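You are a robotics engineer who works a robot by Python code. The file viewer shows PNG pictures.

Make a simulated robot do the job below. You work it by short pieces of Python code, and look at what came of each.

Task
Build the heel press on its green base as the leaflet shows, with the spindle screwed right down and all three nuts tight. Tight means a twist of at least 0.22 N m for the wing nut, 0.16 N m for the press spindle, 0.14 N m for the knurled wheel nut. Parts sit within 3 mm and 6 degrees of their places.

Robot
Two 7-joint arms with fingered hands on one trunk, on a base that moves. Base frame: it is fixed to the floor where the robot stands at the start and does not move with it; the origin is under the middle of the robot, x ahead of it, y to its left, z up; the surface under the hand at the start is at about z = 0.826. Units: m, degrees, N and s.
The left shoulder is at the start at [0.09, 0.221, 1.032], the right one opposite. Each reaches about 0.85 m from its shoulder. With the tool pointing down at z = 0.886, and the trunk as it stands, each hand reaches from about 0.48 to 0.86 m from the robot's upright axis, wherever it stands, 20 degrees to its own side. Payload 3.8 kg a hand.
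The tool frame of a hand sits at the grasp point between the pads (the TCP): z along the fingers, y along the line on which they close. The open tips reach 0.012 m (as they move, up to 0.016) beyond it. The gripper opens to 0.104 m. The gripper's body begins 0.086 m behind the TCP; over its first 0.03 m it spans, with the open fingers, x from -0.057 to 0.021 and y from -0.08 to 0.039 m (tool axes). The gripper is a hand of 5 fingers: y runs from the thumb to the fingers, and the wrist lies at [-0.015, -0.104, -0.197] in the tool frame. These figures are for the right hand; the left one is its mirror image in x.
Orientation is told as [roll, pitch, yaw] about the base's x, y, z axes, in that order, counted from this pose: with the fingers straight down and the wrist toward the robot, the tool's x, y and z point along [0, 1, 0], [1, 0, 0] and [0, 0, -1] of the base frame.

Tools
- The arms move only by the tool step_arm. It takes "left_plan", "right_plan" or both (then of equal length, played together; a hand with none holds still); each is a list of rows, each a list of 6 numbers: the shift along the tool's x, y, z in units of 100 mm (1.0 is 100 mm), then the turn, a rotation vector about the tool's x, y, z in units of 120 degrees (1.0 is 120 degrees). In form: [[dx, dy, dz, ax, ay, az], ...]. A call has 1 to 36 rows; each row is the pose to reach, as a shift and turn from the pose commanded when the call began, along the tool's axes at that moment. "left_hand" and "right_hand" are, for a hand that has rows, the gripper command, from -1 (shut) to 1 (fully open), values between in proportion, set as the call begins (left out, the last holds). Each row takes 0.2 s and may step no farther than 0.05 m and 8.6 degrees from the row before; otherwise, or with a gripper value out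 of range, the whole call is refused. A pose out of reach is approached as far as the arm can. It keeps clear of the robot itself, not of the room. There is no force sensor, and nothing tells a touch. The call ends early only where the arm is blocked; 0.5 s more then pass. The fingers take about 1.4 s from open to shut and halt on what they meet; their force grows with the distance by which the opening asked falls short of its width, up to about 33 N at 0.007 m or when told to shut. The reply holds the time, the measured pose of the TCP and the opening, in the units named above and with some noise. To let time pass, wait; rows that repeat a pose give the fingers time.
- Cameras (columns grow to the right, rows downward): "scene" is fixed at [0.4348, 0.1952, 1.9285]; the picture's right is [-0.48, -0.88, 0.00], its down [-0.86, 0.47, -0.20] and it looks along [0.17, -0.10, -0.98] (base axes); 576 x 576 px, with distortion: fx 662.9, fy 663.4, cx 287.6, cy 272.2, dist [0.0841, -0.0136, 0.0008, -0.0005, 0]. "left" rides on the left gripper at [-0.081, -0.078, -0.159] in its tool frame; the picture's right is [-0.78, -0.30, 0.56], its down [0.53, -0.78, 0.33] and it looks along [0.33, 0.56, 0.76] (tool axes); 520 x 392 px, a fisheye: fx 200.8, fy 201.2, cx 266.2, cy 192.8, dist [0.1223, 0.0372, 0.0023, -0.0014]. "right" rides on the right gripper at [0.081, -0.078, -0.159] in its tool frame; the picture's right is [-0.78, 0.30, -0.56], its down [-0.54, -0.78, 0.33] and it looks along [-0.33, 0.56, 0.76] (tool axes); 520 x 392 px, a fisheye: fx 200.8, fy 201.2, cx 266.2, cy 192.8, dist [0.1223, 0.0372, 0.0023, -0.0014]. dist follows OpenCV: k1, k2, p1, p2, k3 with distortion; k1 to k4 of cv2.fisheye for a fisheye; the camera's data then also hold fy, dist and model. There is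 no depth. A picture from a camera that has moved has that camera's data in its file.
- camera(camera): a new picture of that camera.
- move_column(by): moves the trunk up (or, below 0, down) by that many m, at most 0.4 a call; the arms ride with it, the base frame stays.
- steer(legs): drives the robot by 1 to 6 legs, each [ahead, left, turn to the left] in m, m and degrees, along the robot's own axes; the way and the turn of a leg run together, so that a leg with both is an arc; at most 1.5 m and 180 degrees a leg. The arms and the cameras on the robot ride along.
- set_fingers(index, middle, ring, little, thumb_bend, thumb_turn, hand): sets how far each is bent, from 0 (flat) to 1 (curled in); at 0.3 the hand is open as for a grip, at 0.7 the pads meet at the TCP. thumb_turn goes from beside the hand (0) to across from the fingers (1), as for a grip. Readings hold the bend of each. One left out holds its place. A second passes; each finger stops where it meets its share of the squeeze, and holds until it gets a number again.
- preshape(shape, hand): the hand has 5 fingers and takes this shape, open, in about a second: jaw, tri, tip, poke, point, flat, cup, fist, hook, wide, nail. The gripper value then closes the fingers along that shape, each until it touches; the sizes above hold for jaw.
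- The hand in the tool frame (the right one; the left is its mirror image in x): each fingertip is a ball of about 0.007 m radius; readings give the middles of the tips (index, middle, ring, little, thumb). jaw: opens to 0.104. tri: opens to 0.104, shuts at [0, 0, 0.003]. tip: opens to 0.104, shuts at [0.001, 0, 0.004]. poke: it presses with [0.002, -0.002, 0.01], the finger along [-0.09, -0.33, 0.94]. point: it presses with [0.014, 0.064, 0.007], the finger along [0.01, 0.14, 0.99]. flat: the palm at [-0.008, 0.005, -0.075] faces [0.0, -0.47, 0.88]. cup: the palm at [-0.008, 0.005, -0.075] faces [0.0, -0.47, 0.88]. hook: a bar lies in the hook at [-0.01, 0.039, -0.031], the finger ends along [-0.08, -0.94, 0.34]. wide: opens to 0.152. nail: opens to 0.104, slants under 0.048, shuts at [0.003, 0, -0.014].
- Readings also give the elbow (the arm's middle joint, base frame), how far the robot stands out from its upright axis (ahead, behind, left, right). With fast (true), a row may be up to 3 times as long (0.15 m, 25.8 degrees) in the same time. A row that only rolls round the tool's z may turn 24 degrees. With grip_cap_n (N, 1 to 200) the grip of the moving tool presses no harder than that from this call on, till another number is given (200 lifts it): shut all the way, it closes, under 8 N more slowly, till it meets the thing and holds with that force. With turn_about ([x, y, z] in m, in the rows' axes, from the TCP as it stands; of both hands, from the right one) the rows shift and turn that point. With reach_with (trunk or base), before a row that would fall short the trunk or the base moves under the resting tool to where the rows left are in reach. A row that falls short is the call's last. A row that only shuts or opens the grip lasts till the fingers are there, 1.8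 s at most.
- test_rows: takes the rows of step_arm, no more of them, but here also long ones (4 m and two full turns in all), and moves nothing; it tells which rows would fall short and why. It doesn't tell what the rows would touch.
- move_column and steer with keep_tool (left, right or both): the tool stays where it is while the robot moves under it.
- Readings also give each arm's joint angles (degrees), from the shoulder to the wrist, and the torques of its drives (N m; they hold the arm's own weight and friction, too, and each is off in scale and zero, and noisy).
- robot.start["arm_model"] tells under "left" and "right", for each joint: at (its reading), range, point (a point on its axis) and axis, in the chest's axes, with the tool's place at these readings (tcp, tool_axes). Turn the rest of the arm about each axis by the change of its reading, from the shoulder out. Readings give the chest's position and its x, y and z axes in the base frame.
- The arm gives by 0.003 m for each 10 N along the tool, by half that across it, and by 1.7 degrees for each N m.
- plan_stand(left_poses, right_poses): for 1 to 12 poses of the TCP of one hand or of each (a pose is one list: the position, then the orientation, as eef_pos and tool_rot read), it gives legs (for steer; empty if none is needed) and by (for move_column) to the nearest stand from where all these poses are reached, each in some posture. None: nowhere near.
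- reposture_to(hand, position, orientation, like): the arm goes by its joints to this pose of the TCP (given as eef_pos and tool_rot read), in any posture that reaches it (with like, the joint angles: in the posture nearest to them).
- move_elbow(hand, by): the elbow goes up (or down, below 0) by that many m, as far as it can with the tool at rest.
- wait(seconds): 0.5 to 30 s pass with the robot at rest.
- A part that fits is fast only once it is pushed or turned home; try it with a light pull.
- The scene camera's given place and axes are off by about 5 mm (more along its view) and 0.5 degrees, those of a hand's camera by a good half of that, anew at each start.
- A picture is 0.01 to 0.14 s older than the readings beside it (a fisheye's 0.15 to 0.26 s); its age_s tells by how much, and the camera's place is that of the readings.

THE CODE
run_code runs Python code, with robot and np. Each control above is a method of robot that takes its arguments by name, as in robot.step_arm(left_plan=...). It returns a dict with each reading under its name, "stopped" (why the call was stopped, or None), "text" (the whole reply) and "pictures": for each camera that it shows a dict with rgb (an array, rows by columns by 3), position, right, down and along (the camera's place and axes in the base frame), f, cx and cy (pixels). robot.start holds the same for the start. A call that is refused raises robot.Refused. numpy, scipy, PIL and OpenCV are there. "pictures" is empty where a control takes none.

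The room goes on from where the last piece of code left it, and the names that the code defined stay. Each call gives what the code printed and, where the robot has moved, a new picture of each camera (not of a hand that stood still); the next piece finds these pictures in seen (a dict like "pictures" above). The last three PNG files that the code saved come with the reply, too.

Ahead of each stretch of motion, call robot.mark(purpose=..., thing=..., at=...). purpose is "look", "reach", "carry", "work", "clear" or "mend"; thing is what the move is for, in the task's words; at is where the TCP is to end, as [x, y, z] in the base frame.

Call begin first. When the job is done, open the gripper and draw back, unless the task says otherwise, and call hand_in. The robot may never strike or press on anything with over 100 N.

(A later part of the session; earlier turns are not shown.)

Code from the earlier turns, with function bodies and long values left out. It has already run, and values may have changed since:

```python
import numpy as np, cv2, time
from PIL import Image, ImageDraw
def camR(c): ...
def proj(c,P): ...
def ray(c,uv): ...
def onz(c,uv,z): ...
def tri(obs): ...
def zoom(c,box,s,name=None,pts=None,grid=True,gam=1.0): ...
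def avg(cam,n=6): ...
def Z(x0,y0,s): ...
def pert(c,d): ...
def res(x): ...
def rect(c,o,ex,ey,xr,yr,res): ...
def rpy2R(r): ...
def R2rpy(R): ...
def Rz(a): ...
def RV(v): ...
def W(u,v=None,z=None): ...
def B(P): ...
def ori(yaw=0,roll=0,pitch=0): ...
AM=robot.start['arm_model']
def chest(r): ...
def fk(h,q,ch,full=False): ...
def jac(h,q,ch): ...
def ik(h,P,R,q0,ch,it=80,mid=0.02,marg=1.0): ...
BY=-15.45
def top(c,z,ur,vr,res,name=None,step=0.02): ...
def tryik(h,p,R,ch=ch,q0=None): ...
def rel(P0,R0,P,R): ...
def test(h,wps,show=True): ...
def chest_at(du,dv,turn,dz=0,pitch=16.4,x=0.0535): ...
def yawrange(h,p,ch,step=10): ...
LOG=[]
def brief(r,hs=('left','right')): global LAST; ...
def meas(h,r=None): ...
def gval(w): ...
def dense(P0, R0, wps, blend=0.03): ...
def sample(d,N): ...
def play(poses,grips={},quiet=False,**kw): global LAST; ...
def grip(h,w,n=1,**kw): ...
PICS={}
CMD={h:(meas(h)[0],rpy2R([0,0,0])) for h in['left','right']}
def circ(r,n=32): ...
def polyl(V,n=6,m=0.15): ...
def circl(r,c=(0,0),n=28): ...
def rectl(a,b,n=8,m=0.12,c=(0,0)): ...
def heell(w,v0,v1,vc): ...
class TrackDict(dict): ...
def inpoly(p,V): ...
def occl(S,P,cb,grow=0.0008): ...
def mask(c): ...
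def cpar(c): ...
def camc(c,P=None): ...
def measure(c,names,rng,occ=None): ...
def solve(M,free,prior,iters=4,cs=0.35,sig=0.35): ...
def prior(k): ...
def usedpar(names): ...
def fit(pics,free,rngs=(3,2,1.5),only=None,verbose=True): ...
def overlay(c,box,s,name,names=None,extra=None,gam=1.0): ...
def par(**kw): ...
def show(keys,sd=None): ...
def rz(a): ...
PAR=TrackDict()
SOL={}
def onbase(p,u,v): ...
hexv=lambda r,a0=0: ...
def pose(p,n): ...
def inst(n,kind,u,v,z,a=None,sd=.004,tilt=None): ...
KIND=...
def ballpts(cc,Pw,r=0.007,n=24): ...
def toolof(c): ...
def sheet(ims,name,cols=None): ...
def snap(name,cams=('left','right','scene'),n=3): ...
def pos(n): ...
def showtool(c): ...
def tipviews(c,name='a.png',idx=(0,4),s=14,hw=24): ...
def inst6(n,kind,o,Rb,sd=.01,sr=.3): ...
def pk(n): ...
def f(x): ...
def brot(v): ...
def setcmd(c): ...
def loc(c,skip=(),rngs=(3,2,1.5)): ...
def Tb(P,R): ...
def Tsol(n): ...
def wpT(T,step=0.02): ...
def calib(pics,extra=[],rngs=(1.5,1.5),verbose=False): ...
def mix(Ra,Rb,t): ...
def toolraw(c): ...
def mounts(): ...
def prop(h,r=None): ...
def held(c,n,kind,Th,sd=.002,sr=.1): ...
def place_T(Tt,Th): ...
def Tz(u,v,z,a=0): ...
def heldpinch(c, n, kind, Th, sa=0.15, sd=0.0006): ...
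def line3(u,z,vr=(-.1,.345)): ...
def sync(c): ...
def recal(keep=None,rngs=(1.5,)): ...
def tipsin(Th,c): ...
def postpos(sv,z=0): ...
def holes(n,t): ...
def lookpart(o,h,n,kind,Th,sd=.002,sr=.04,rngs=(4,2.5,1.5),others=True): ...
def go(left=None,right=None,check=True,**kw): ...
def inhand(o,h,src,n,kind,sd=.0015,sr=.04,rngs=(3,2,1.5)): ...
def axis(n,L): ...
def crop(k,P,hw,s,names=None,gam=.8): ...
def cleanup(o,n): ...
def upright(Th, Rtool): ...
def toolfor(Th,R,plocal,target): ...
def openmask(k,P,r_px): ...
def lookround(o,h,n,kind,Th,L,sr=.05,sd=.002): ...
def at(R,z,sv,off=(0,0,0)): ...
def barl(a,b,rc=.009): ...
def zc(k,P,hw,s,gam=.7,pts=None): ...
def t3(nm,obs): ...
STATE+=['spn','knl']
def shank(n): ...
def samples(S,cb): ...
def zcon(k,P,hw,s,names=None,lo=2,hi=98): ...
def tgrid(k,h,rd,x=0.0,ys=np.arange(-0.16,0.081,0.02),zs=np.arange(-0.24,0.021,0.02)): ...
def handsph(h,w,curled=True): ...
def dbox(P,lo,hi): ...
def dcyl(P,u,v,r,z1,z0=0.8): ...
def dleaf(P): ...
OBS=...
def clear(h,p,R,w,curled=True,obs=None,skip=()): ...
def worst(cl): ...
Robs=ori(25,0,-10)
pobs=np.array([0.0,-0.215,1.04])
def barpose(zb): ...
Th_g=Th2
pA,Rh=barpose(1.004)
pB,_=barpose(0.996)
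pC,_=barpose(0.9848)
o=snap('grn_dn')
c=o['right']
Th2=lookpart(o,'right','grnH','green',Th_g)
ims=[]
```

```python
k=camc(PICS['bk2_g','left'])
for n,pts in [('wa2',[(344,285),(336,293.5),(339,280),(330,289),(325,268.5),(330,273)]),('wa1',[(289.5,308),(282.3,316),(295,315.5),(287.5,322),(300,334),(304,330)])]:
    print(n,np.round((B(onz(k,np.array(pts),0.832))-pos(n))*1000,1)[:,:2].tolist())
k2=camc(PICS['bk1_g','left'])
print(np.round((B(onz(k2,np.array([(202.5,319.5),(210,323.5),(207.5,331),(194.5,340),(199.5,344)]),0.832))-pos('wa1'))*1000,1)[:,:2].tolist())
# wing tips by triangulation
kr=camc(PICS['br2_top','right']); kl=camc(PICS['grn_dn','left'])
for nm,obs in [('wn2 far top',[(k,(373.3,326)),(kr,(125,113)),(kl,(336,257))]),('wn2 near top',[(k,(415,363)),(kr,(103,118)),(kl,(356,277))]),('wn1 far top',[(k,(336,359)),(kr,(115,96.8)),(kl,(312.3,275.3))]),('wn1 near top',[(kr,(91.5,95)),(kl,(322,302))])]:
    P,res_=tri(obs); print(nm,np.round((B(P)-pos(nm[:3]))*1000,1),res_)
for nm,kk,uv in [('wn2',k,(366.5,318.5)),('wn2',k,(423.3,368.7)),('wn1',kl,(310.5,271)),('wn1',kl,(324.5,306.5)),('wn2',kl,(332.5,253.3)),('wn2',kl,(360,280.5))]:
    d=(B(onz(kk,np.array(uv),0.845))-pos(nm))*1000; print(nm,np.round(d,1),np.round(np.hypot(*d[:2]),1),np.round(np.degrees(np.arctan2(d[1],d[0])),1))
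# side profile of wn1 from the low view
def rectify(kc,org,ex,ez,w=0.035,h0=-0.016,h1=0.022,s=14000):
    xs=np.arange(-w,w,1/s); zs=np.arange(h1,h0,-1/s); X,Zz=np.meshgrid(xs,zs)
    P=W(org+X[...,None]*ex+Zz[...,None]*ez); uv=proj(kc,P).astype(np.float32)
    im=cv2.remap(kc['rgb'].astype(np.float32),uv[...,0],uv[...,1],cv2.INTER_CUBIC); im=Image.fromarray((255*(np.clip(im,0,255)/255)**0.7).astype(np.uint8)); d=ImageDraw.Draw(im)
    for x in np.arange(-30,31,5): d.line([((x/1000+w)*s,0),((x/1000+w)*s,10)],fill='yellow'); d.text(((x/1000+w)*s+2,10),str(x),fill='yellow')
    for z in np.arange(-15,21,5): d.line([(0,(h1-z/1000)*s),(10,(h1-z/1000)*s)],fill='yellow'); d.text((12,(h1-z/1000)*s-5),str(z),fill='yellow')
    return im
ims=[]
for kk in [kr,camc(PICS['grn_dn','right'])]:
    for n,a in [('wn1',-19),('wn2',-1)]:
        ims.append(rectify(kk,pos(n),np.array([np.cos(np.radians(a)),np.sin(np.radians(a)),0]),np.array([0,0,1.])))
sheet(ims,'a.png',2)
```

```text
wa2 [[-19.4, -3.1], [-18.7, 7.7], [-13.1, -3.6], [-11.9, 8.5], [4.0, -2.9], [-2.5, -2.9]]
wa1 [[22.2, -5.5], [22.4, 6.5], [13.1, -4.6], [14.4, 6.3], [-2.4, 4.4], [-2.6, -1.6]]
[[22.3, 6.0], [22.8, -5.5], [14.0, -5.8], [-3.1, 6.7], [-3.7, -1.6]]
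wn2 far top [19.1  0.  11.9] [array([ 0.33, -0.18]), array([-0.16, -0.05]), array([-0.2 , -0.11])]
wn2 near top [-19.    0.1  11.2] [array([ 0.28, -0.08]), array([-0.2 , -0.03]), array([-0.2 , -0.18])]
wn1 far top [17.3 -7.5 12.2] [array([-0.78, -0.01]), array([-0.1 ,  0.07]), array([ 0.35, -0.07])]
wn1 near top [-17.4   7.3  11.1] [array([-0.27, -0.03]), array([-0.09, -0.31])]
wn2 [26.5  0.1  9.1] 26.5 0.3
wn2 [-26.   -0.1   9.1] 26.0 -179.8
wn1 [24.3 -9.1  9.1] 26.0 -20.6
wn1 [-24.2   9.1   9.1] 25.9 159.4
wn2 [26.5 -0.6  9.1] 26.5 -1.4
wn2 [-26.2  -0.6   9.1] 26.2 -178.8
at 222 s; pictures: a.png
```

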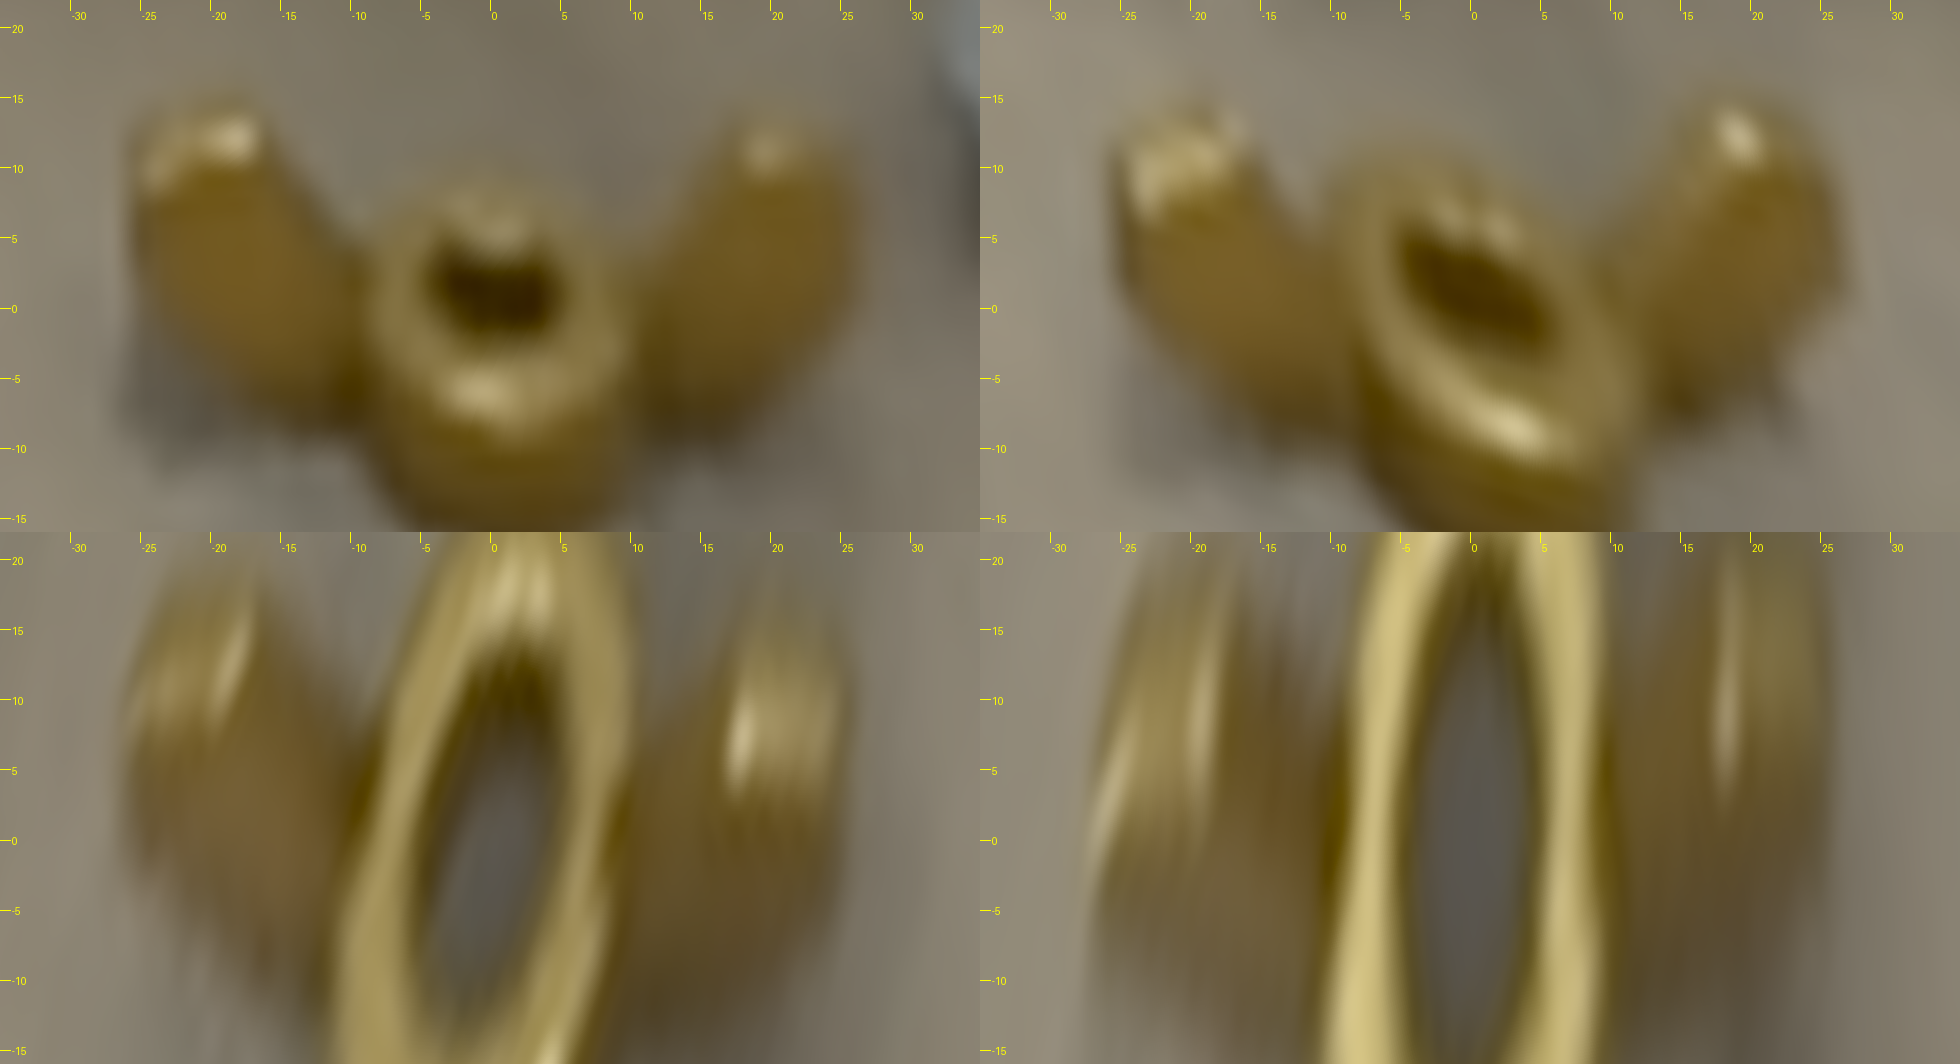

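```python
OBS['green']=lambda P:dbox(P,(-0.0213,-0.101,0.985),(0.0187,0.0994,1.0053))
OBS['base']=lambda P:dbox(P,(-0.068,-0.117,0.82),(0.066,0.115,0.84))
OBS['bras']=lambda P:dcyl(P,-0.0013,0.079,0.0107,0.93)
w2=pos('wa2'); w1=pos('wa1')
def trackik(h,poses,q=None):
    q=np.array(LAST[h+'_joint angles'] if q is None else q,float); ch=chest(LAST); out=[]
    for P,R in poses:
        q,e,a=ik(h,P,R,q,ch,it=40); pts=fk(h,q,ch,True)[2]; out.append((q.copy(),e,a,B(pts[3])))
    return out
for yaw in(-60,-70,-80):
    R=ori(yaw,0,-0.7); p=np.r_[w2[:2],0.8385]+Rz(-BY)@R@np.array([0,0.002,0])
    print(yaw,{k:v for k,v in clear('left',p,R,0.036).items() if v[0]<35})
Rw2=ori(-72,0,-0.7); pw2=np.r_[w2[:2],0.8387]+Rz(-BY)@Rw2@np.array([0,0.002,0])
wl=[(pw2+[-0.004,0.012,0.06],Rw2,0.035,0.02),(pw2+[0,0,0.018],Rw2,0.02)]
pr=B(CMD['right'][0]); Rr=CMD['right'][1]
wr=[(np.array([pr[0],pr[1],1.062]),Rr,0.04,0.015),(np.array([0,-0.12,1.065]),ori(12,0,-5),0.045,0.03),(pobs,Robs,0.04)]
ps=go(left=wl,right=wr,dry=True)
for (P,R),(P2,R2),t in zip(ps['left'],ps['right'],trackik('left',ps['left'])): print(np.round(B(P)*1000),worst(clear('left',B(P),R,0.036)),np.round(t[0]),np.round(t[3],2),np.round(B(P2)*1000),worst(clear('right',B(P2),R2,0.055)))
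print(AM['left']['range'],AM['right']['range'])
print(PICS['bk2_g','left']['tips'])
```

```text
-60 {'postL': (18.8, 'fing'), 'blue': (13.2, 'fing'), 'yel': (6.6, 'fing'), 'bkL': (14.1, 'fing'), 'base': (1.5, 'fing'), 'bras': (14.1, 'fing')}
-70 {'postL': (19.1, 'fing'), 'blue': (12.9, 'fing'), 'yel': (5.2, 'fing'), 'bkL': (14.4, 'fing'), 'base': (0.7, 'fing'), 'bras': (14.4, 'fing')}
-80 {'postL': (17.0, 'fing'), 'blue': (13.4, 'fing'), 'yel': (5.1, 'fing'), 'bkL': (12.3, 'fing'), 'base': (0.7, 'fing'), 'bras': (12.3, 'fing')}
11 rows; every row is in reach
left fingertips at the last pose, as now bent (base frame): [[0.643, 0.162, 0.854], [0.66, 0.163, 0.854], [0.674, 0.196, 0.914], [0.685, 0.198, 0.92], [0.649, 0.213, 0.854]]
right fingertips at the last pose, as now bent (base frame): [[0.588, -0.161, 1.04], [0.591, -0.179, 1.04], [0.554, -0.201, 1.103], [0.554, -0.213, 1.109], [0.541, -0.177, 1.032]]
[-29. 198. 966.] ('green', 71.4, 'fing') [ 79.  59. -63.  84. 103. -67. -15.] [-0.43  0.3   1.1 ] [  -0.   -0. 1018.] ('green', 9.8, 'thumb')
[-28. 194. 957.] ('green', 63.9, 'fing') [ 76.  57. -58.  82. 102. -70. -22.] [-0.42  0.3   1.09] [  -0.   -0. 1042.] ('green', 28.6, 'thumb')
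[-26. 189. 948.] ('green', 54.4, 'fing') [ 73.  54. -55.  80. 101. -73. -30.] [-0.41  0.29  1.08] [  -0.  -14. 1062.] ('green', 47.8, 'thumb')
[-25. 185. 938.] ('green', 45.1, 'fing') [ 72.  51. -53.  77. 101. -75. -38.] [-0.4   0.28  1.07] [  -0.  -45. 1063.] ('postR', 43.5, 'thumb')
[-23. 180. 928.] ('green', 37.1, 'fing') [ 72.  49. -53.  75. 101. -78. -46.] [-0.39  0.28  1.07] [  -0.  -77. 1064.] ('postR', 33.4, 'thumb')
[-22. 175. 918.] ('blue', 31.4, 'fing') [ 72.  47. -54.  73. 102. -80. -54.] [-0.38  0.27  1.07] [  -0. -108. 1064.] ('postR', 38.5, 'fing')
[-20. 171. 909.] ('blue', 23.2, 'fing') [ 73.  45. -55.  70. 102. -82. -61.] [-0.37  0.27  1.06] [  -0. -136. 1060.] ('postR', 47.3, 'fing')
[-19. 168. 900.] ('blue', 17.6, 'fing') [ 73.  44. -57.  68. 103. -83. -68.] [-0.37  0.26  1.06] [   0. -163. 1054.] ('green', 59.1, 'fing')
[-18. 163. 887.] ('blue', 11.2, 'fing') [ 73.  43. -57.  68. 102. -82. -70.] [-0.36  0.26  1.06] [   0. -189. 1047.] ('green', 73.0, 'fing')
[-16. 158. 870.] ('blue', 8.9, 'fing') [ 71.  42. -57.  67. 101. -81. -70.] [-0.36  0.26  1.05] [  -0. -207. 1042.] ('green', 85.2, 'fing')
[-15. 154. 857.] ('blue', 8.0, 'fing') [ 70.  41. -57.  67. 101. -80. -71.] [-0.36  0.25  1.05] [   0. -215. 1040.] ('green', 91.4, 'fing')
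[[-66.0, 170.0], [-23.0, 147.0], [-147.0, 147.0], [2.0, 144.0], [-164.0, 164.0], [-115.0, 115.0], [-172.0, 172.0]] [[-66.0, 170.0], [-23.0, 147.0], [-147.0, 147.0], [2.0, 144.0], [-164.0, 164.0], [-115.0, 115.0], [-172.0, 172.0]]
[[-0.0094  0.0093  0.0049]
 [ 0.0079  0.0132  0.0036]
 [ 0.0248 -0.0051 -0.0645]
 [ 0.0372 -0.0052 -0.0706]
 [ 0.0001 -0.0169  0.0025]]
at 222 s; pictures: scene
```

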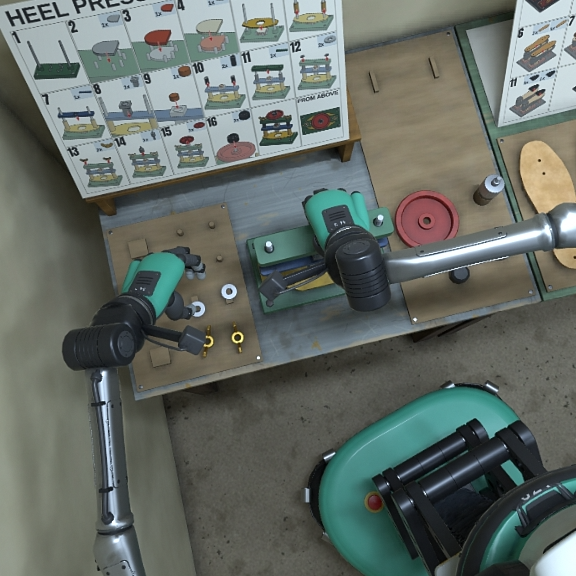

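```python
for n in ['plate','yelP','bluP']:
    S=SOL[n](PAR); Pp=samples(S,np.array([-0.3,0.3,1.3]))[0]; print(n,np.round(Pp.min(0)*1000,1),np.round(Pp.max(0)*1000,1))
k=PICS['grn_dn','left']
print(LAST['left_fingertips'],LAST['left_width'])
for n in ['bk2_g','bk1_g','bk1_top','bk1_in','br2_g','br1_g']: print(n,PICS[n,'left']['tips'][[0,1,4]].tolist())
for n in ['org_g','ram_g']: print(n,PICS[n,'right']['tips'][[0,1,4]].tolist())
print([ (np.round(L['left_width'],4),np.array(L['left_fingertips'])[[0,1,4]][:,1:].tolist()) for L in LOG[-60:] if L.get('left_shape')=='tri' and 0.02<L['left_width']<0.04][::8])
```

```text
plate [ -64.9 -109.9  841. ] [ 62.5 108.1 841. ]
yelP [ -48.2 -100.8  867.1] [ 44.2  99.4 867.1]
bluP [ -23.7 -101.1  939.1] [ 21.5  98.8 939.1]
[[-0.0081, 0.0252, 0.004], [0.0088, 0.026, 0.004], [0.0248, -0.0072, -0.0558], [0.0358, -0.0086, -0.0622], [0.0009, -0.026, 0.0031]] 0.0345
bk2_g [[-0.0094, 0.0093, 0.0049], [0.0079, 0.0132, 0.0036], [0.0001, -0.0169, 0.0025]]
bk1_g [[-0.0086, 0.0114, 0.005], [0.0067, 0.0104, 0.0041], [0.0006, -0.018, 0.0033]]
bk1_top [[-0.0086, 0.0123, 0.005], [0.009, 0.0112, 0.0035], [0.0004, -0.0168, 0.0035]]
bk1_in [[-0.0086, 0.0123, 0.005], [0.009, 0.0112, 0.0035], [0.0004, -0.0168, 0.0035]]
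br2_g [[-0.009, 0.011, 0.0038], [0.0091, 0.0112, 0.0032], [-0.0003, -0.0213, 0.0019]]
br1_g [[-0.0089, 0.0103, 0.0048], [0.0088, 0.0099, 0.0041], [-0.0006, -0.0216, 0.0031]]
org_g [[0.009, 0.0129, 0.005], [-0.0076, 0.0124, 0.0048], [-0.0003, -0.0184, 0.0039]]
ram_g [[0.0081, 0.0216, 0.0043], [-0.0081, 0.0206, 0.0045], [-0.0007, -0.0249, 0.0028]]
[(np.float64(0.036), [[0.0252, 0.0043], [0.0253, 0.0047], [-0.0251, 0.0036]]), (np.float64(0.0345), [[0.0252, 0.004], [0.026, 0.004], [-0.026, 0.0031]])]
at 222 s; pictures: none, as the robot has not moved
```

```python
OBS['base']=lambda P:dbox(P,(-0.065,-0.110,0.82),(0.0625,0.109,0.841))
robot.mark(purpose='clear',thing='green top bar',at=list(W(pobs)))
r=grip('right',0.055,n=2)
cleanup(o,'grnH')
Rw2=ori(-72,0,-1.5); pw2=np.r_[w2[:2],0.8387]+Rz(-BY)@Rw2@np.array([0,0.0012,0])
wl=[(pw2+[-0.004,0.016,0.06],Rw2,0.035,0.02),(pw2+[0,0.001,0.014],Rw2,0.02)]
robot.mark(purpose='reach',thing='washer',at=list(W(pw2)))
r=go(left=wl,right=wr,hold=2)
o=snap('wa2_h'); c=o['left']
inst('grnP','green',-0.0012,-0.0008,1.0052,a=0.001,sd=0.002); STATE.append('grnP')
for k in o.values(): k['sol']=k['sol']+['grnP']
loc(c,skip=('grnP',)); loc(o['right'],skip=('grnP','whl','spn'))
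sd,M=fit([o['right'],o['scene']],pk('grnP'),(2,1.5),only=['grnP']); show(pk('grnP'),sd)
print('washer in tool',np.round(1000*toolof(c)[1].T@(W(w2)-toolof(c)[0]),1)); print(LAST['left_fingertips'])
sheet([crop(c,w2,50,8,['wa2']),crop(o['right'],np.array([0,0,1.0]),80,5,['grnP'])],'a.png',2)
```

```text
t 224.8 stopped None
right [ 0.0004 -0.0007  1.0032] [-2.    0.1   0.95] w 0.0561 q [ 121.    7. -107.   86. -104.   81.  -87.] el [-0.14 -0.34  1.25]
  err mm [ 0.7 -0.3 -0.6] deg [-0.21 -0.09  0.35]
t 227.6 stopped None
left [-0.014   0.1588  0.8545] [  0.2   -1.3  -71.55] w 0.0345 q [ 76.  44. -70.  66. 110. -74. -74.] el [-0.36  0.26  1.07]
right [ 0.0004 -0.2148  1.0396] [-0.1  -9.9  25.25] w 0.0561 q [ 130.   64. -110.  129. -115.   62. -116.] el [-0.21 -0.6   1.22]
  err mm [1.2 2.8 1.8] deg [ 0.25 -0.13  0.45]
  err mm [ 0.4  0.2 -0.4] deg [-0.13  0.05  0.23]
wa2_h left 577 med|r| 0.22 [ 0.43 -0.31 -0.73  1.37  1.17 -1.74]
wa2_h left tool [-15.2 157.9 853.9] [  0.18  -1.37 -71.58] | read [-14.  158.8 854.5] | cmd [-15.1 155.9 852.7] [  0.   -1.5 -72. ]
wa2_h right 418 med|r| 0.17 [-0.7   0.02 -2.03  1.77 -1.04 -2.02]
wa2_h right tool [   1.2 -214.5 1039.2] [-0.08 -9.86 25.42] | read [   0.4 -214.8 1039.6] | cmd [   0. -215. 1040.] [ -0. -10.  25.]
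wa2_h right 78 med|r| 0.07 [-0.7   0.02 -2.03  1.77 -1.04 -2.02]
wa2_h scene 98 med|r| 0.29 [0 0 0 0 0 0]
grnP_u -1.17±0.08; grnP_v -0.77±0.09; grnP_z 1004.91±0.14; grnP_a 0.52±0.06
washer in tool [-1.   1.2 18.7]
[[-0.0081, 0.0252, 0.004], [0.0088, 0.026, 0.004], [0.0248, -0.0072, -0.0558], [0.0358, -0.0086, -0.0622], [0.0009, -0.026, 0.0031]]
at 228 s; pictures: scene, right, left, a.png
```

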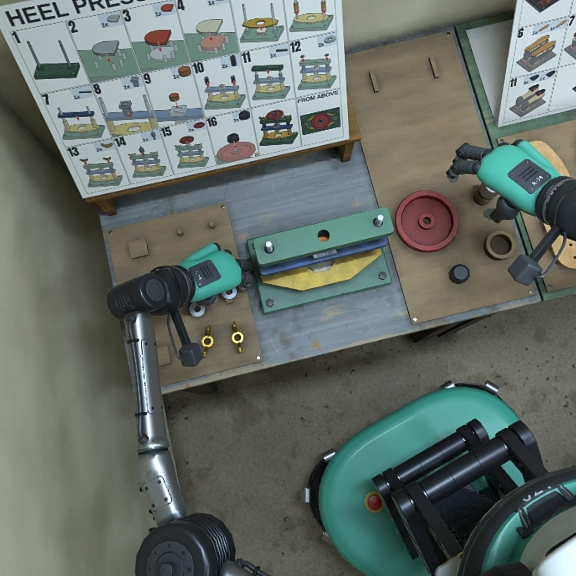

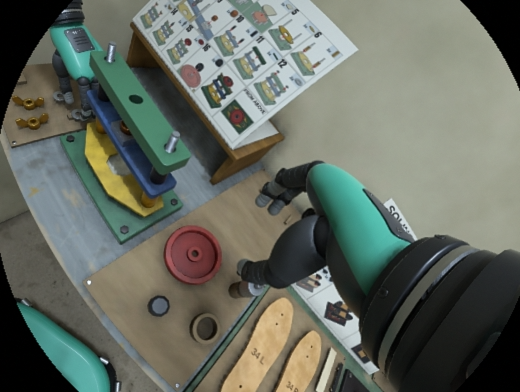

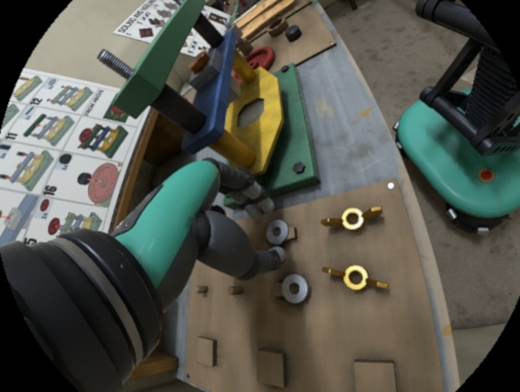

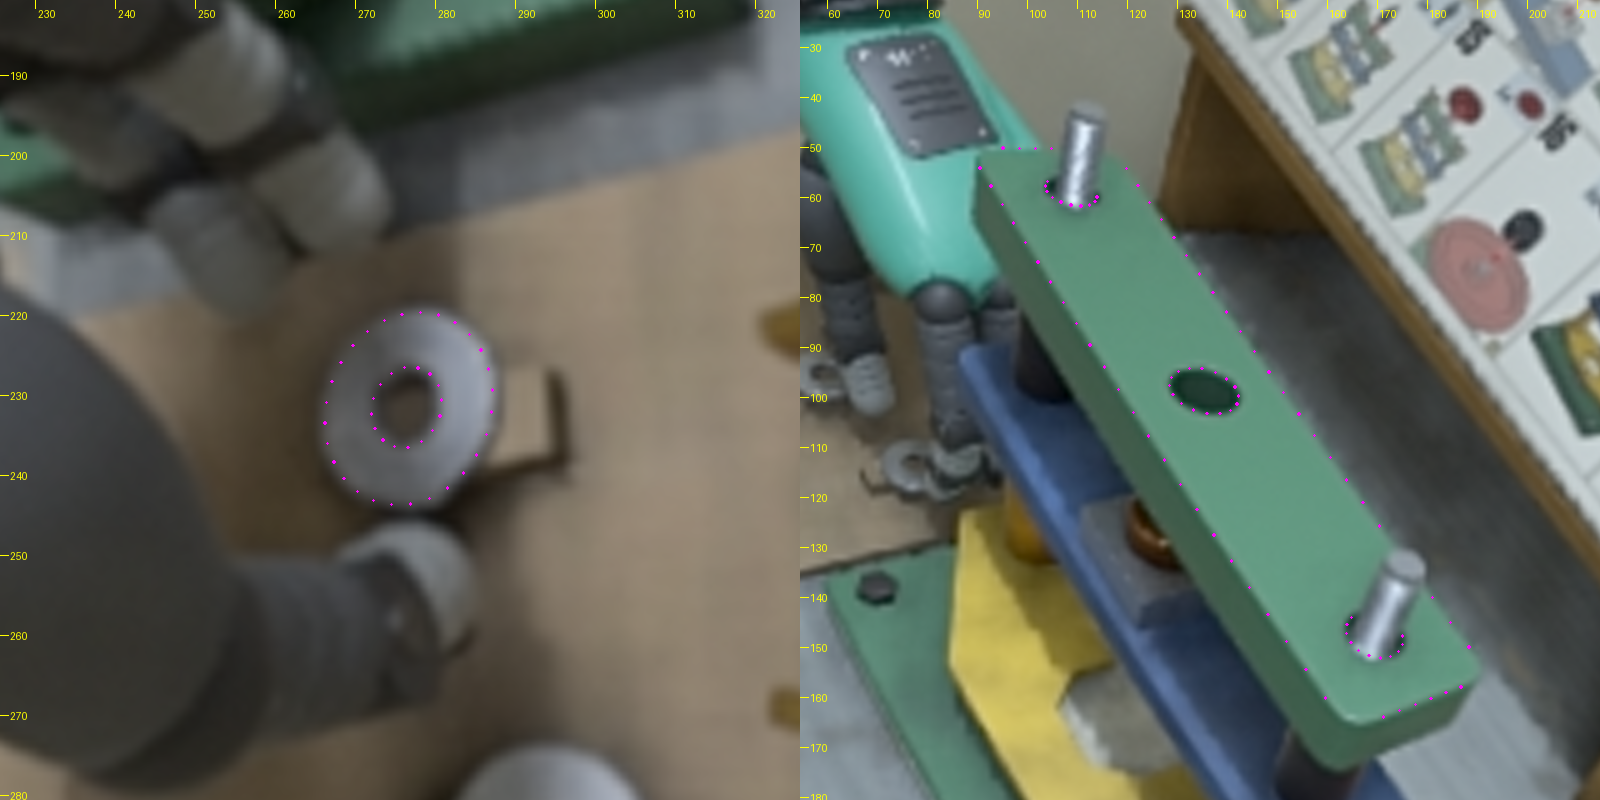

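```python
sync(c)
r=go(left=[(pw2+[0,0,0.004],Rw2,0.006,0.001),(pw2,Rw2,0.003)],hold=2)
print(LAST['left_joint torques'])
o=snap('wa2_d'); c=o['left']
loc(c); 
P,R=toolof(c); print('washer in tool',np.round(1000*R.T@(W(w2)-P),1)); print('tips rel washer top',np.round((B(P+c['tips'][[0,1,4]]@R.T)-w2)*1000,1))
sheet([crop(c,w2,40,8,['wa2']),crop(o['right'],w2,40,8,['wa2'])],'a.png',2)
```

```text
t 228.9 stopped None
left [-0.0147  0.1535  0.8388] [  0.1   -1.3  -72.05] w 0.0347 q [ 75.  43. -70.  65. 110. -73. -75.] el [-0.37  0.26  1.07]
  err mm [ 0.5 -1.4  0.1] deg [ 0.22 -0.03 -0.05]
[13.26, 0.58, 6.78, 1.6, 0.51, 0.21, -0.14]
wa2_d left 568 med|r| 0.20 [ 0.72  0.68 -0.52  1.75  0.    0.04]
wa2_d left tool [-15.3 154.1 839.2] [  0.21  -1.41 -72.08] | read [-14.7 153.5 838.8] | cmd [-15.1 154.9 838.7] [  0.   -1.5 -72. ]
washer in tool [ 0.4 -2.   3.9]
tips rel washer top [[  0.3 -28.5   0.5]
 [ 16.6 -24.1   0.6]
 [ -6.9  23.    0.2]]
at 229 s; pictures: scene, left, a.png
```

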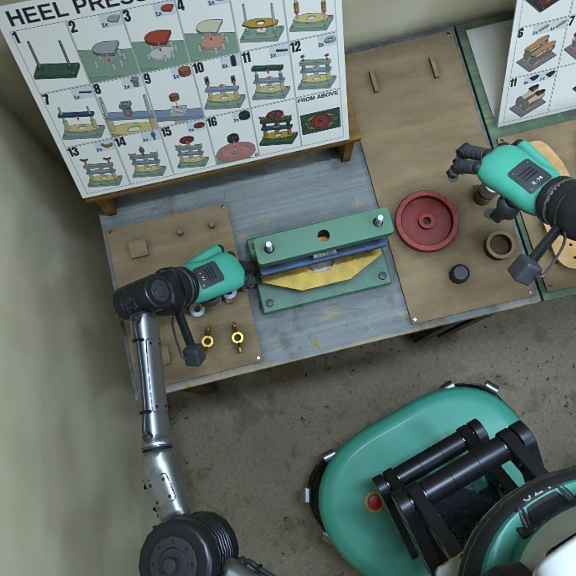

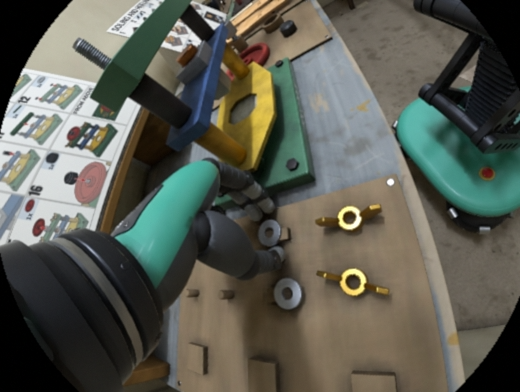

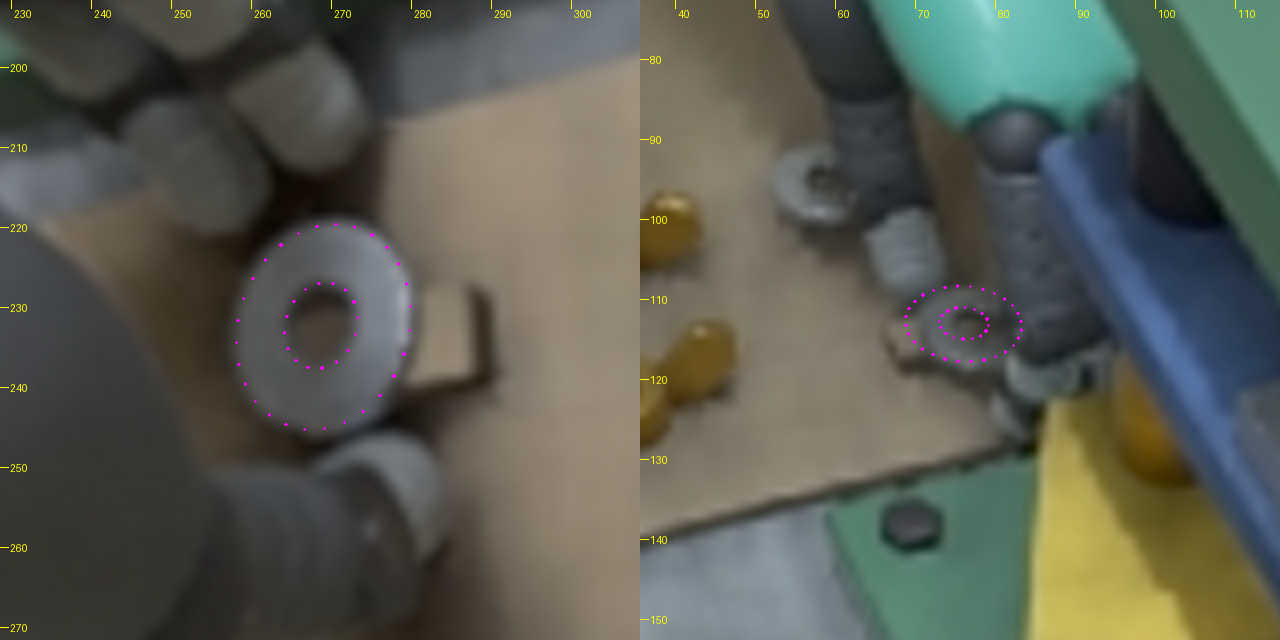

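```python
sync(c); p=B(CMD['left'][0]); R=CMD['left'][1]
p1=p+[0,0.0006,-0.0013]
r=play({'left':[(W(p1),R)]*7},{'left':gval(0.0)},grip_cap_n=5)
print(LAST['left_joint torques'])
o=snap('wa2_g'); c=o['left']
loc(c,skip=('wa2',)); loc(o['right'],skip=('wa2','whl','spn'))
Th_w=inhand(o,'left','wa2','waH','washer',sr=0.08)
print(np.round(Th_w,4)); tipsin(Th_w,c)
sheet([crop(c,w2,30,10,['waH']),crop(o['right'],w2,30,10,['waH']),crop(c,w2,30,10,[])],'a.png',3)
```

```text
t 230.7 stopped None
left [-0.0143  0.1548  0.839 ] [  0.3   -1.1  -71.95] w 0.0147 q [ 75.  42. -70.  64. 110. -73. -75.] el [-0.36  0.26  1.06]
  err mm [0.8 0.3 1.3] deg [ 0.29 -0.05  0.12]
[11.67, 0.21, 5.64, 1.85, 0.53, 0.31, -0.11]
wa2_g left 542 med|r| 0.20 [ 0.48  0.4  -0.1  -0.15 -1.03 -0.89]
wa2_g left tool [-15.1 154.9 839. ] [  0.23  -1.21 -72.06] | read [-14.3 154.8 839. ] | cmd [-15.1 154.5 837.7] [  0.16  -1.36 -72.07]
wa2_g right 482 med|r| 0.14 [-0.99 -0.14 -1.85  1.61 -0.65 -2.15]
wa2_g right tool [   1.1 -214.7 1039.1] [-0.07 -9.87 25.34] | read [   0.1 -215.2 1039.6] | cmd [   0. -215. 1040.] [ -0. -10.  25.]
wa2_g left tool [-15.1 154.9 839. ] [  0.23  -1.21 -72.06] | read [-14.3 154.8 839. ] | cmd [-15.1 154.5 837.7] [  0.16  -1.36 -72.07]
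wa2_g left 21 med|r| 0.26 [ 0.48  0.4  -0.1  -0.15 -1.03 -0.89]
wa2_g right 36 med|r| 0.39 [-0.99 -0.14 -2.17  1.31 -0.11 -2.09]
wa2_g scene 1 med|r| 0.00 [0 0 0 0 0 0]
waH_u -15.10±0.28; waH_v 156.81±0.18; waH_z 835.13±0.41; waH_tx 5.44±1.99; waH_ty 3.66±2.19; waH_a 0.02±4.58
[[ 0.9502  0.3096  0.0355  0.0005]
 [ 0.3027 -0.9441  0.1307 -0.0019]
 [ 0.074  -0.1135 -0.9908  0.0039]
 [ 0.      0.      0.      1.    ]]
tips in part [array([ -4.5, -17.8,   2.1]), array([ 12.4, -12.9,   2.6]), array([-6. , 15.3, -2.5])]
at 231 s; pictures: scene, left, a.png
```

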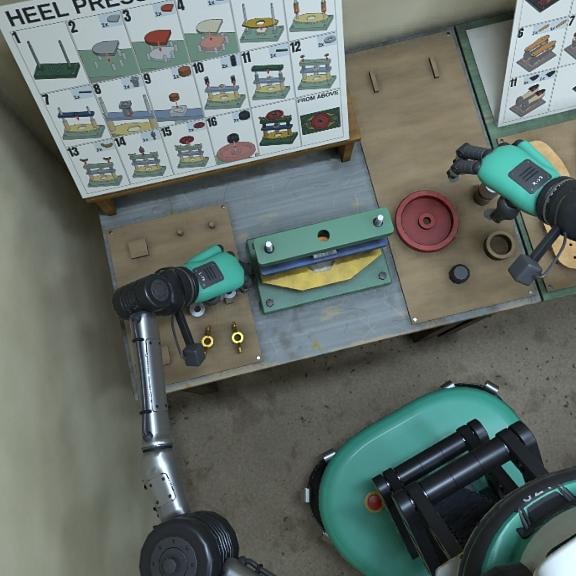

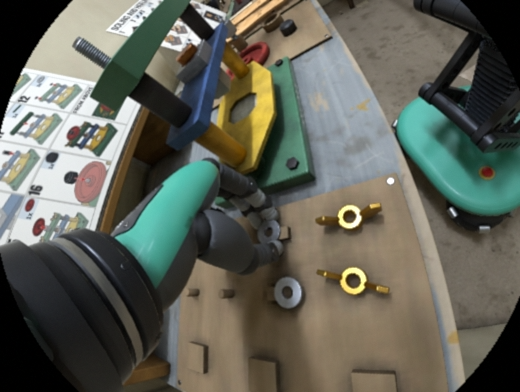

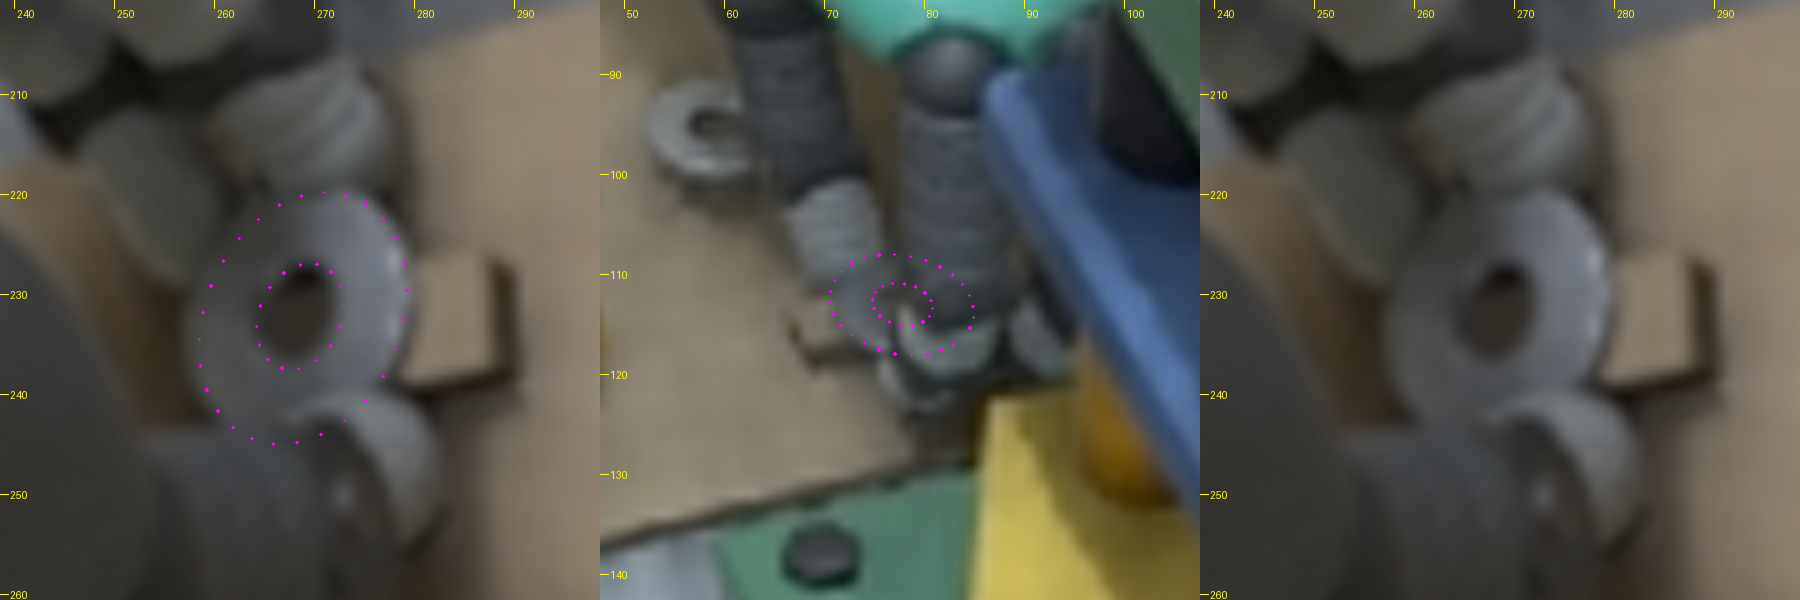

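```python
STATE.remove('wa2'); sync(c); p=B(CMD['left'][0]); R=CMD['left'][1]
robot.mark(purpose='carry',thing='washer',at=list(W(postpos(-1,1.04))))
r=go(left=[(p+[0,0,0.008],R,0.004,0.002),(p+[-0.004,0.006,0.035],R,0.012)],hold=2)
o=snap('wa2_l'); c=o['left']
loc(c); loc(o['right'],skip=('whl','spn'))
print(c['tips'][[0,1,4]])
Th0=np.eye(4); Th0[:3,:3]=toolof(c)[1].T@Rz(BY); Th0[:3,3]=Th_w[:3,3]
Th2,tp,bt=lookround(o,'left','waH','washer',Th0,0.003,sr=0.12)
sheet([crop(c,tp,30,10,['waH']),crop(o['right'],tp,30,10,['waH']),crop(c,tp,30,10,[]),crop(o['right'],tp,30,10,[])],'a.png',2)
```

```text
t 232.2 stopped None
left [-0.0188  0.1604  0.8718] [  0.3   -1.3  -71.95] w 0.0168 q [ 78.  45. -71.  68. 112. -75. -72.] el [-0.37  0.27  1.08]
  err mm [ 0.1 -0.4 -2.2] deg [-0.11 -0.08  0.07]
wa2_l left 636 med|r| 0.21 [-0.23 -0.1   0.99  0.53  0.05 -1.2 ]
wa2_l left tool [-19.4 161.1 872.4] [  0.14  -1.29 -72.06] | read [-18.8 160.4 871.8] | cmd [-18.8 160.9 874. ] [  0.26  -1.17 -72.02]
wa2_l right 500 med|r| 0.14 [-0.92  0.09 -1.82  1.68 -0.78 -2.03]
wa2_l right tool [   1.4 -214.7 1038.9] [-0.06 -9.84 25.34] | read [   0.6 -215.1 1039.5] | cmd [   0. -215. 1040.] [ -0. -10.  25.]
[[-0.0092  0.0138  0.0035]
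 [ 0.0085  0.0155  0.0043]
 [-0.0014 -0.0187  0.0028]]
wa2_l left tool [-19.4 161.1 872.4] [  0.14  -1.29 -72.06] | read [-18.8 160.4 871.8] | cmd [-18.8 160.9 874. ] [  0.26  -1.17 -72.02]
wa2_l left 19 med|r| 0.24 [-0.23 -0.09  0.99  0.53  0.05 -1.2 ]
wa2_l right 34 med|r| 0.35 [-0.91  0.06 -2.1   1.38 -0.31 -2.05]
wa2_l scene 25 med|r| 0.16 [0 0 0 0 0 0]
waH_u -18.98±0.19; waH_v 161.81±0.17; waH_z 868.36±0.40; waH_tx 7.07±2.53; waH_ty 0.45±2.46; waH_a -0.13±6.86
top [-18.98 161.81 868.36] bottom [-19.   162.18 865.38] tilt(u,v of top) [ 0.44 -7.06]
tips in part [array([ -4.9, -16.5,   2.8]), array([ 12.5, -12.8,   1.8]), array([-7.5, 16.5, -1.3])]
at 232 s; pictures: scene, left, a.png
```

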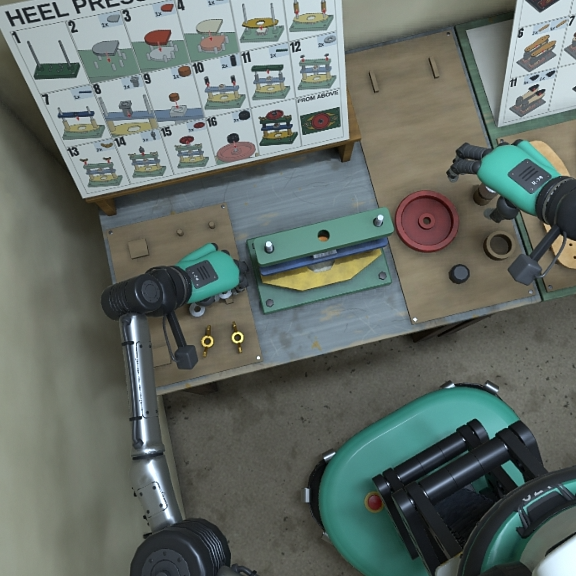

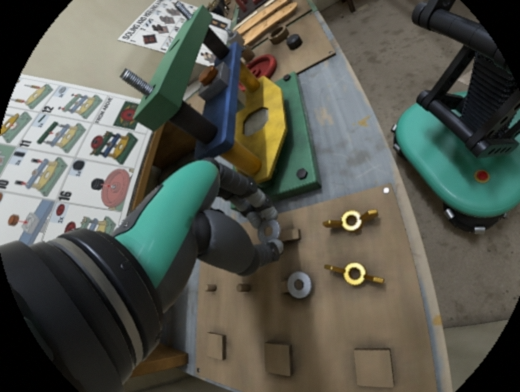

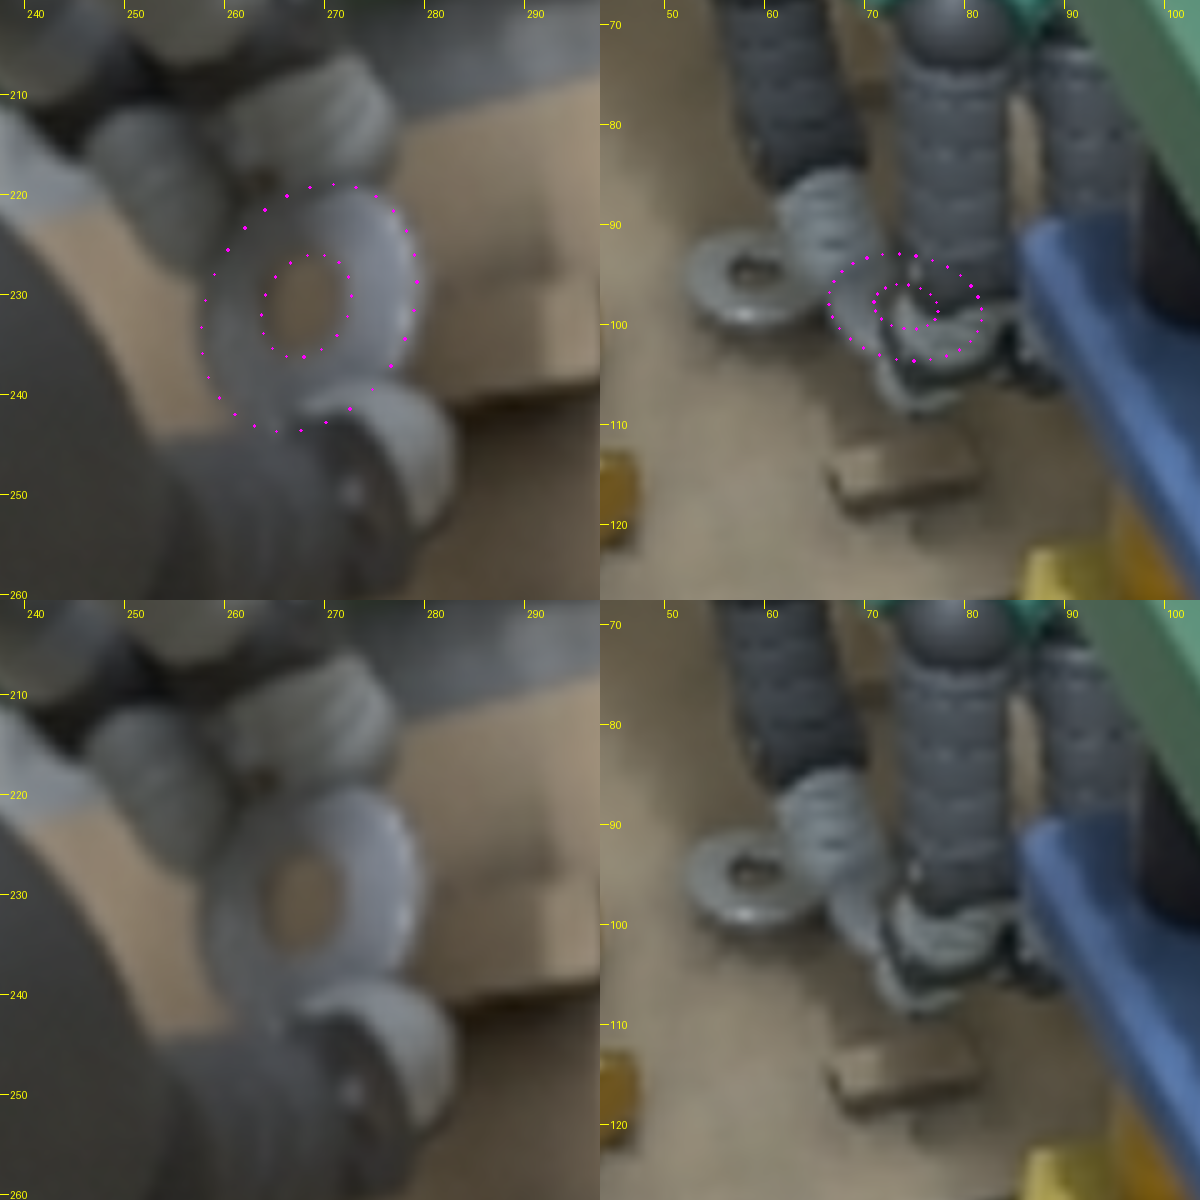

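```python
sync(c); p=B(CMD['left'][0]); R=CMD['left'][1]; Th_w=Th2
Rh=ori(-40,0,-1.5)
ph=toolfor(Th_w,Rh,[0,0,-0.003],postpos(-1,PAR['zT']+0.006))
wl=[(np.array([-0.025,0.178,0.95]),R,0.03,0.03),(np.array([-0.02,0.16,1.065]),ori(-58,0,-1.5),0.04,0.04),(ph+[0,0.008,0.022],Rh,0.04,0.015),(ph,Rh,0.01)]
ps=go(left=wl,dry=True)
for (P,R_) in ps['left']: print(np.round(B(P)*1000),worst(clear('left',B(P),R_,0.017)))
```

```text
15 rows; every row is in reach
left fingertips at the last pose, as now bent (base frame): [[0.6, -0.061, 1.039], [0.615, -0.052, 1.039], [0.616, -0.025, 1.106], [0.626, -0.017, 1.111], [0.588, -0.03, 1.039]]
[-21. 165. 893.] ('blue', 18.5, 'fing')
[-23. 171. 920.] ('green', 27.5, 'fing')
[-24. 175. 948.] ('green', 29.0, 'fing')
[-24. 173. 983.] ('green', 32.5, 'fing')
[ -22.  167. 1020.] ('green', 41.1, 'fing')
[ -20.  153. 1054.] ('postL', 48.5, 'fing')
[ -17.  118. 1065.] ('postL', 29.7, 'fing')
[ -13.   80. 1065.] ('postL', 25.1, 'fing')
[ -10.   43. 1064.] ('postL', 32.5, 'thumb')
[  -7.    5. 1064.] ('green', 47.4, 'thumb')
[  -4.  -32. 1064.] ('postR', 32.9, 'fing')
[  -2.  -63. 1064.] ('postR', 24.0, 'fing')
[  -1.  -74. 1058.] ('postR', 20.0, 'fing')
[  -1.  -79. 1050.] ('postR', 13.6, 'thumb')
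[  -1.  -82. 1042.] ('postR', 5.7, 'thumb')
at 232 s; pictures: scene
```

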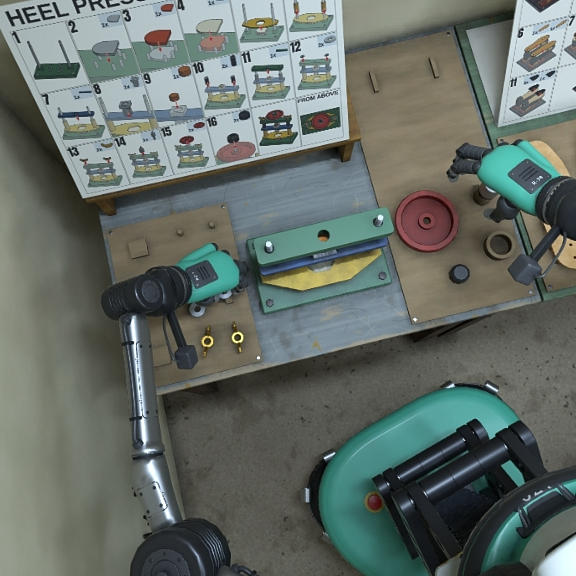

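```python
r=go(left=wl,hold=2)
o=snap('wa2_top'); c=o['left']
loc(c); loc(o['right'],skip=('whl','spn'))
Th2,tp,bt=lookround(o,'left','waH','washer',Th_w,0.003,sr=0.12)
sheet([crop(c,tp,30,10,['waH','thrR']),crop(o['right'],tp,30,10,['waH','thrR']),crop(c,tp,30,10,[]),crop(o['right'],tp,30,10,[])],'a.png',2)
```

```text
t 235.7 stopped None
left [-0.0015 -0.0817  1.0427] [ -0.2   -2.   -40.35] w 0.0155 q [ 99.  32. -77.  96.  86. -65.   9.] el [-0.31  0.22  1.16]
  err mm [-0.7  0.3  1. ] deg [-0.48 -0.25 -0.36]
wa2_top left 419 med|r| 0.19 [ 1.32  0.45 -0.11 -1.02  2.58 -0.39]
wa2_top left tool [  -1.9  -81.8 1042.7] [ -0.05  -1.79 -40.37] | read [  -1.5  -81.7 1042.7] | cmd [  -0.8  -82.  1041.7] [  0.   -1.5 -40. ]
wa2_top right 485 med|r| 0.19 [-0.7  -0.17 -1.5   1.37 -1.11 -2.2 ]
wa2_top right tool [   1.8 -215.  1039.2] [-0.05 -9.82 25.34] | read [   1.1 -214.4 1039.6] | cmd [   0. -215. 1040.] [ -0. -10.  25.]
wa2_top left tool [  -1.8  -81.8 1042.7] [ -0.05  -1.8  -40.37] | read [  -1.5  -81.7 1042.7] | cmd [  -0.8  -82.  1041.7] [  0.   -1.5 -40. ]
wa2_top left 17 med|r| 0.14 [ 1.29  0.47 -0.09 -0.97  2.66 -0.41]
wa2_top right 40 med|r| 0.16 [-0.78 -0.19 -1.71  0.97 -0.7  -1.98]
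wa2_top scene 26 med|r| 0.60 [0 0 0 0 0 0]
waH_u -2.44±0.20; waH_v -80.69±0.14; waH_z 1040.14±0.24; waH_tx -4.79±1.08; waH_ty -7.11±1.12; waH_a -0.35±6.86
top [  -2.44  -80.69 1040.14] bottom [  -2.27  -80.66 1037.15] tilt(u,v of top) [-3.29 -0.52]
tips in part [array([ -4.5, -17.3,  -0.7]), array([ 12.8, -13.4,  -2.3]), array([-7.2, 16.9, -1.6])]
at 236 s; pictures: scene, left, a.png
```

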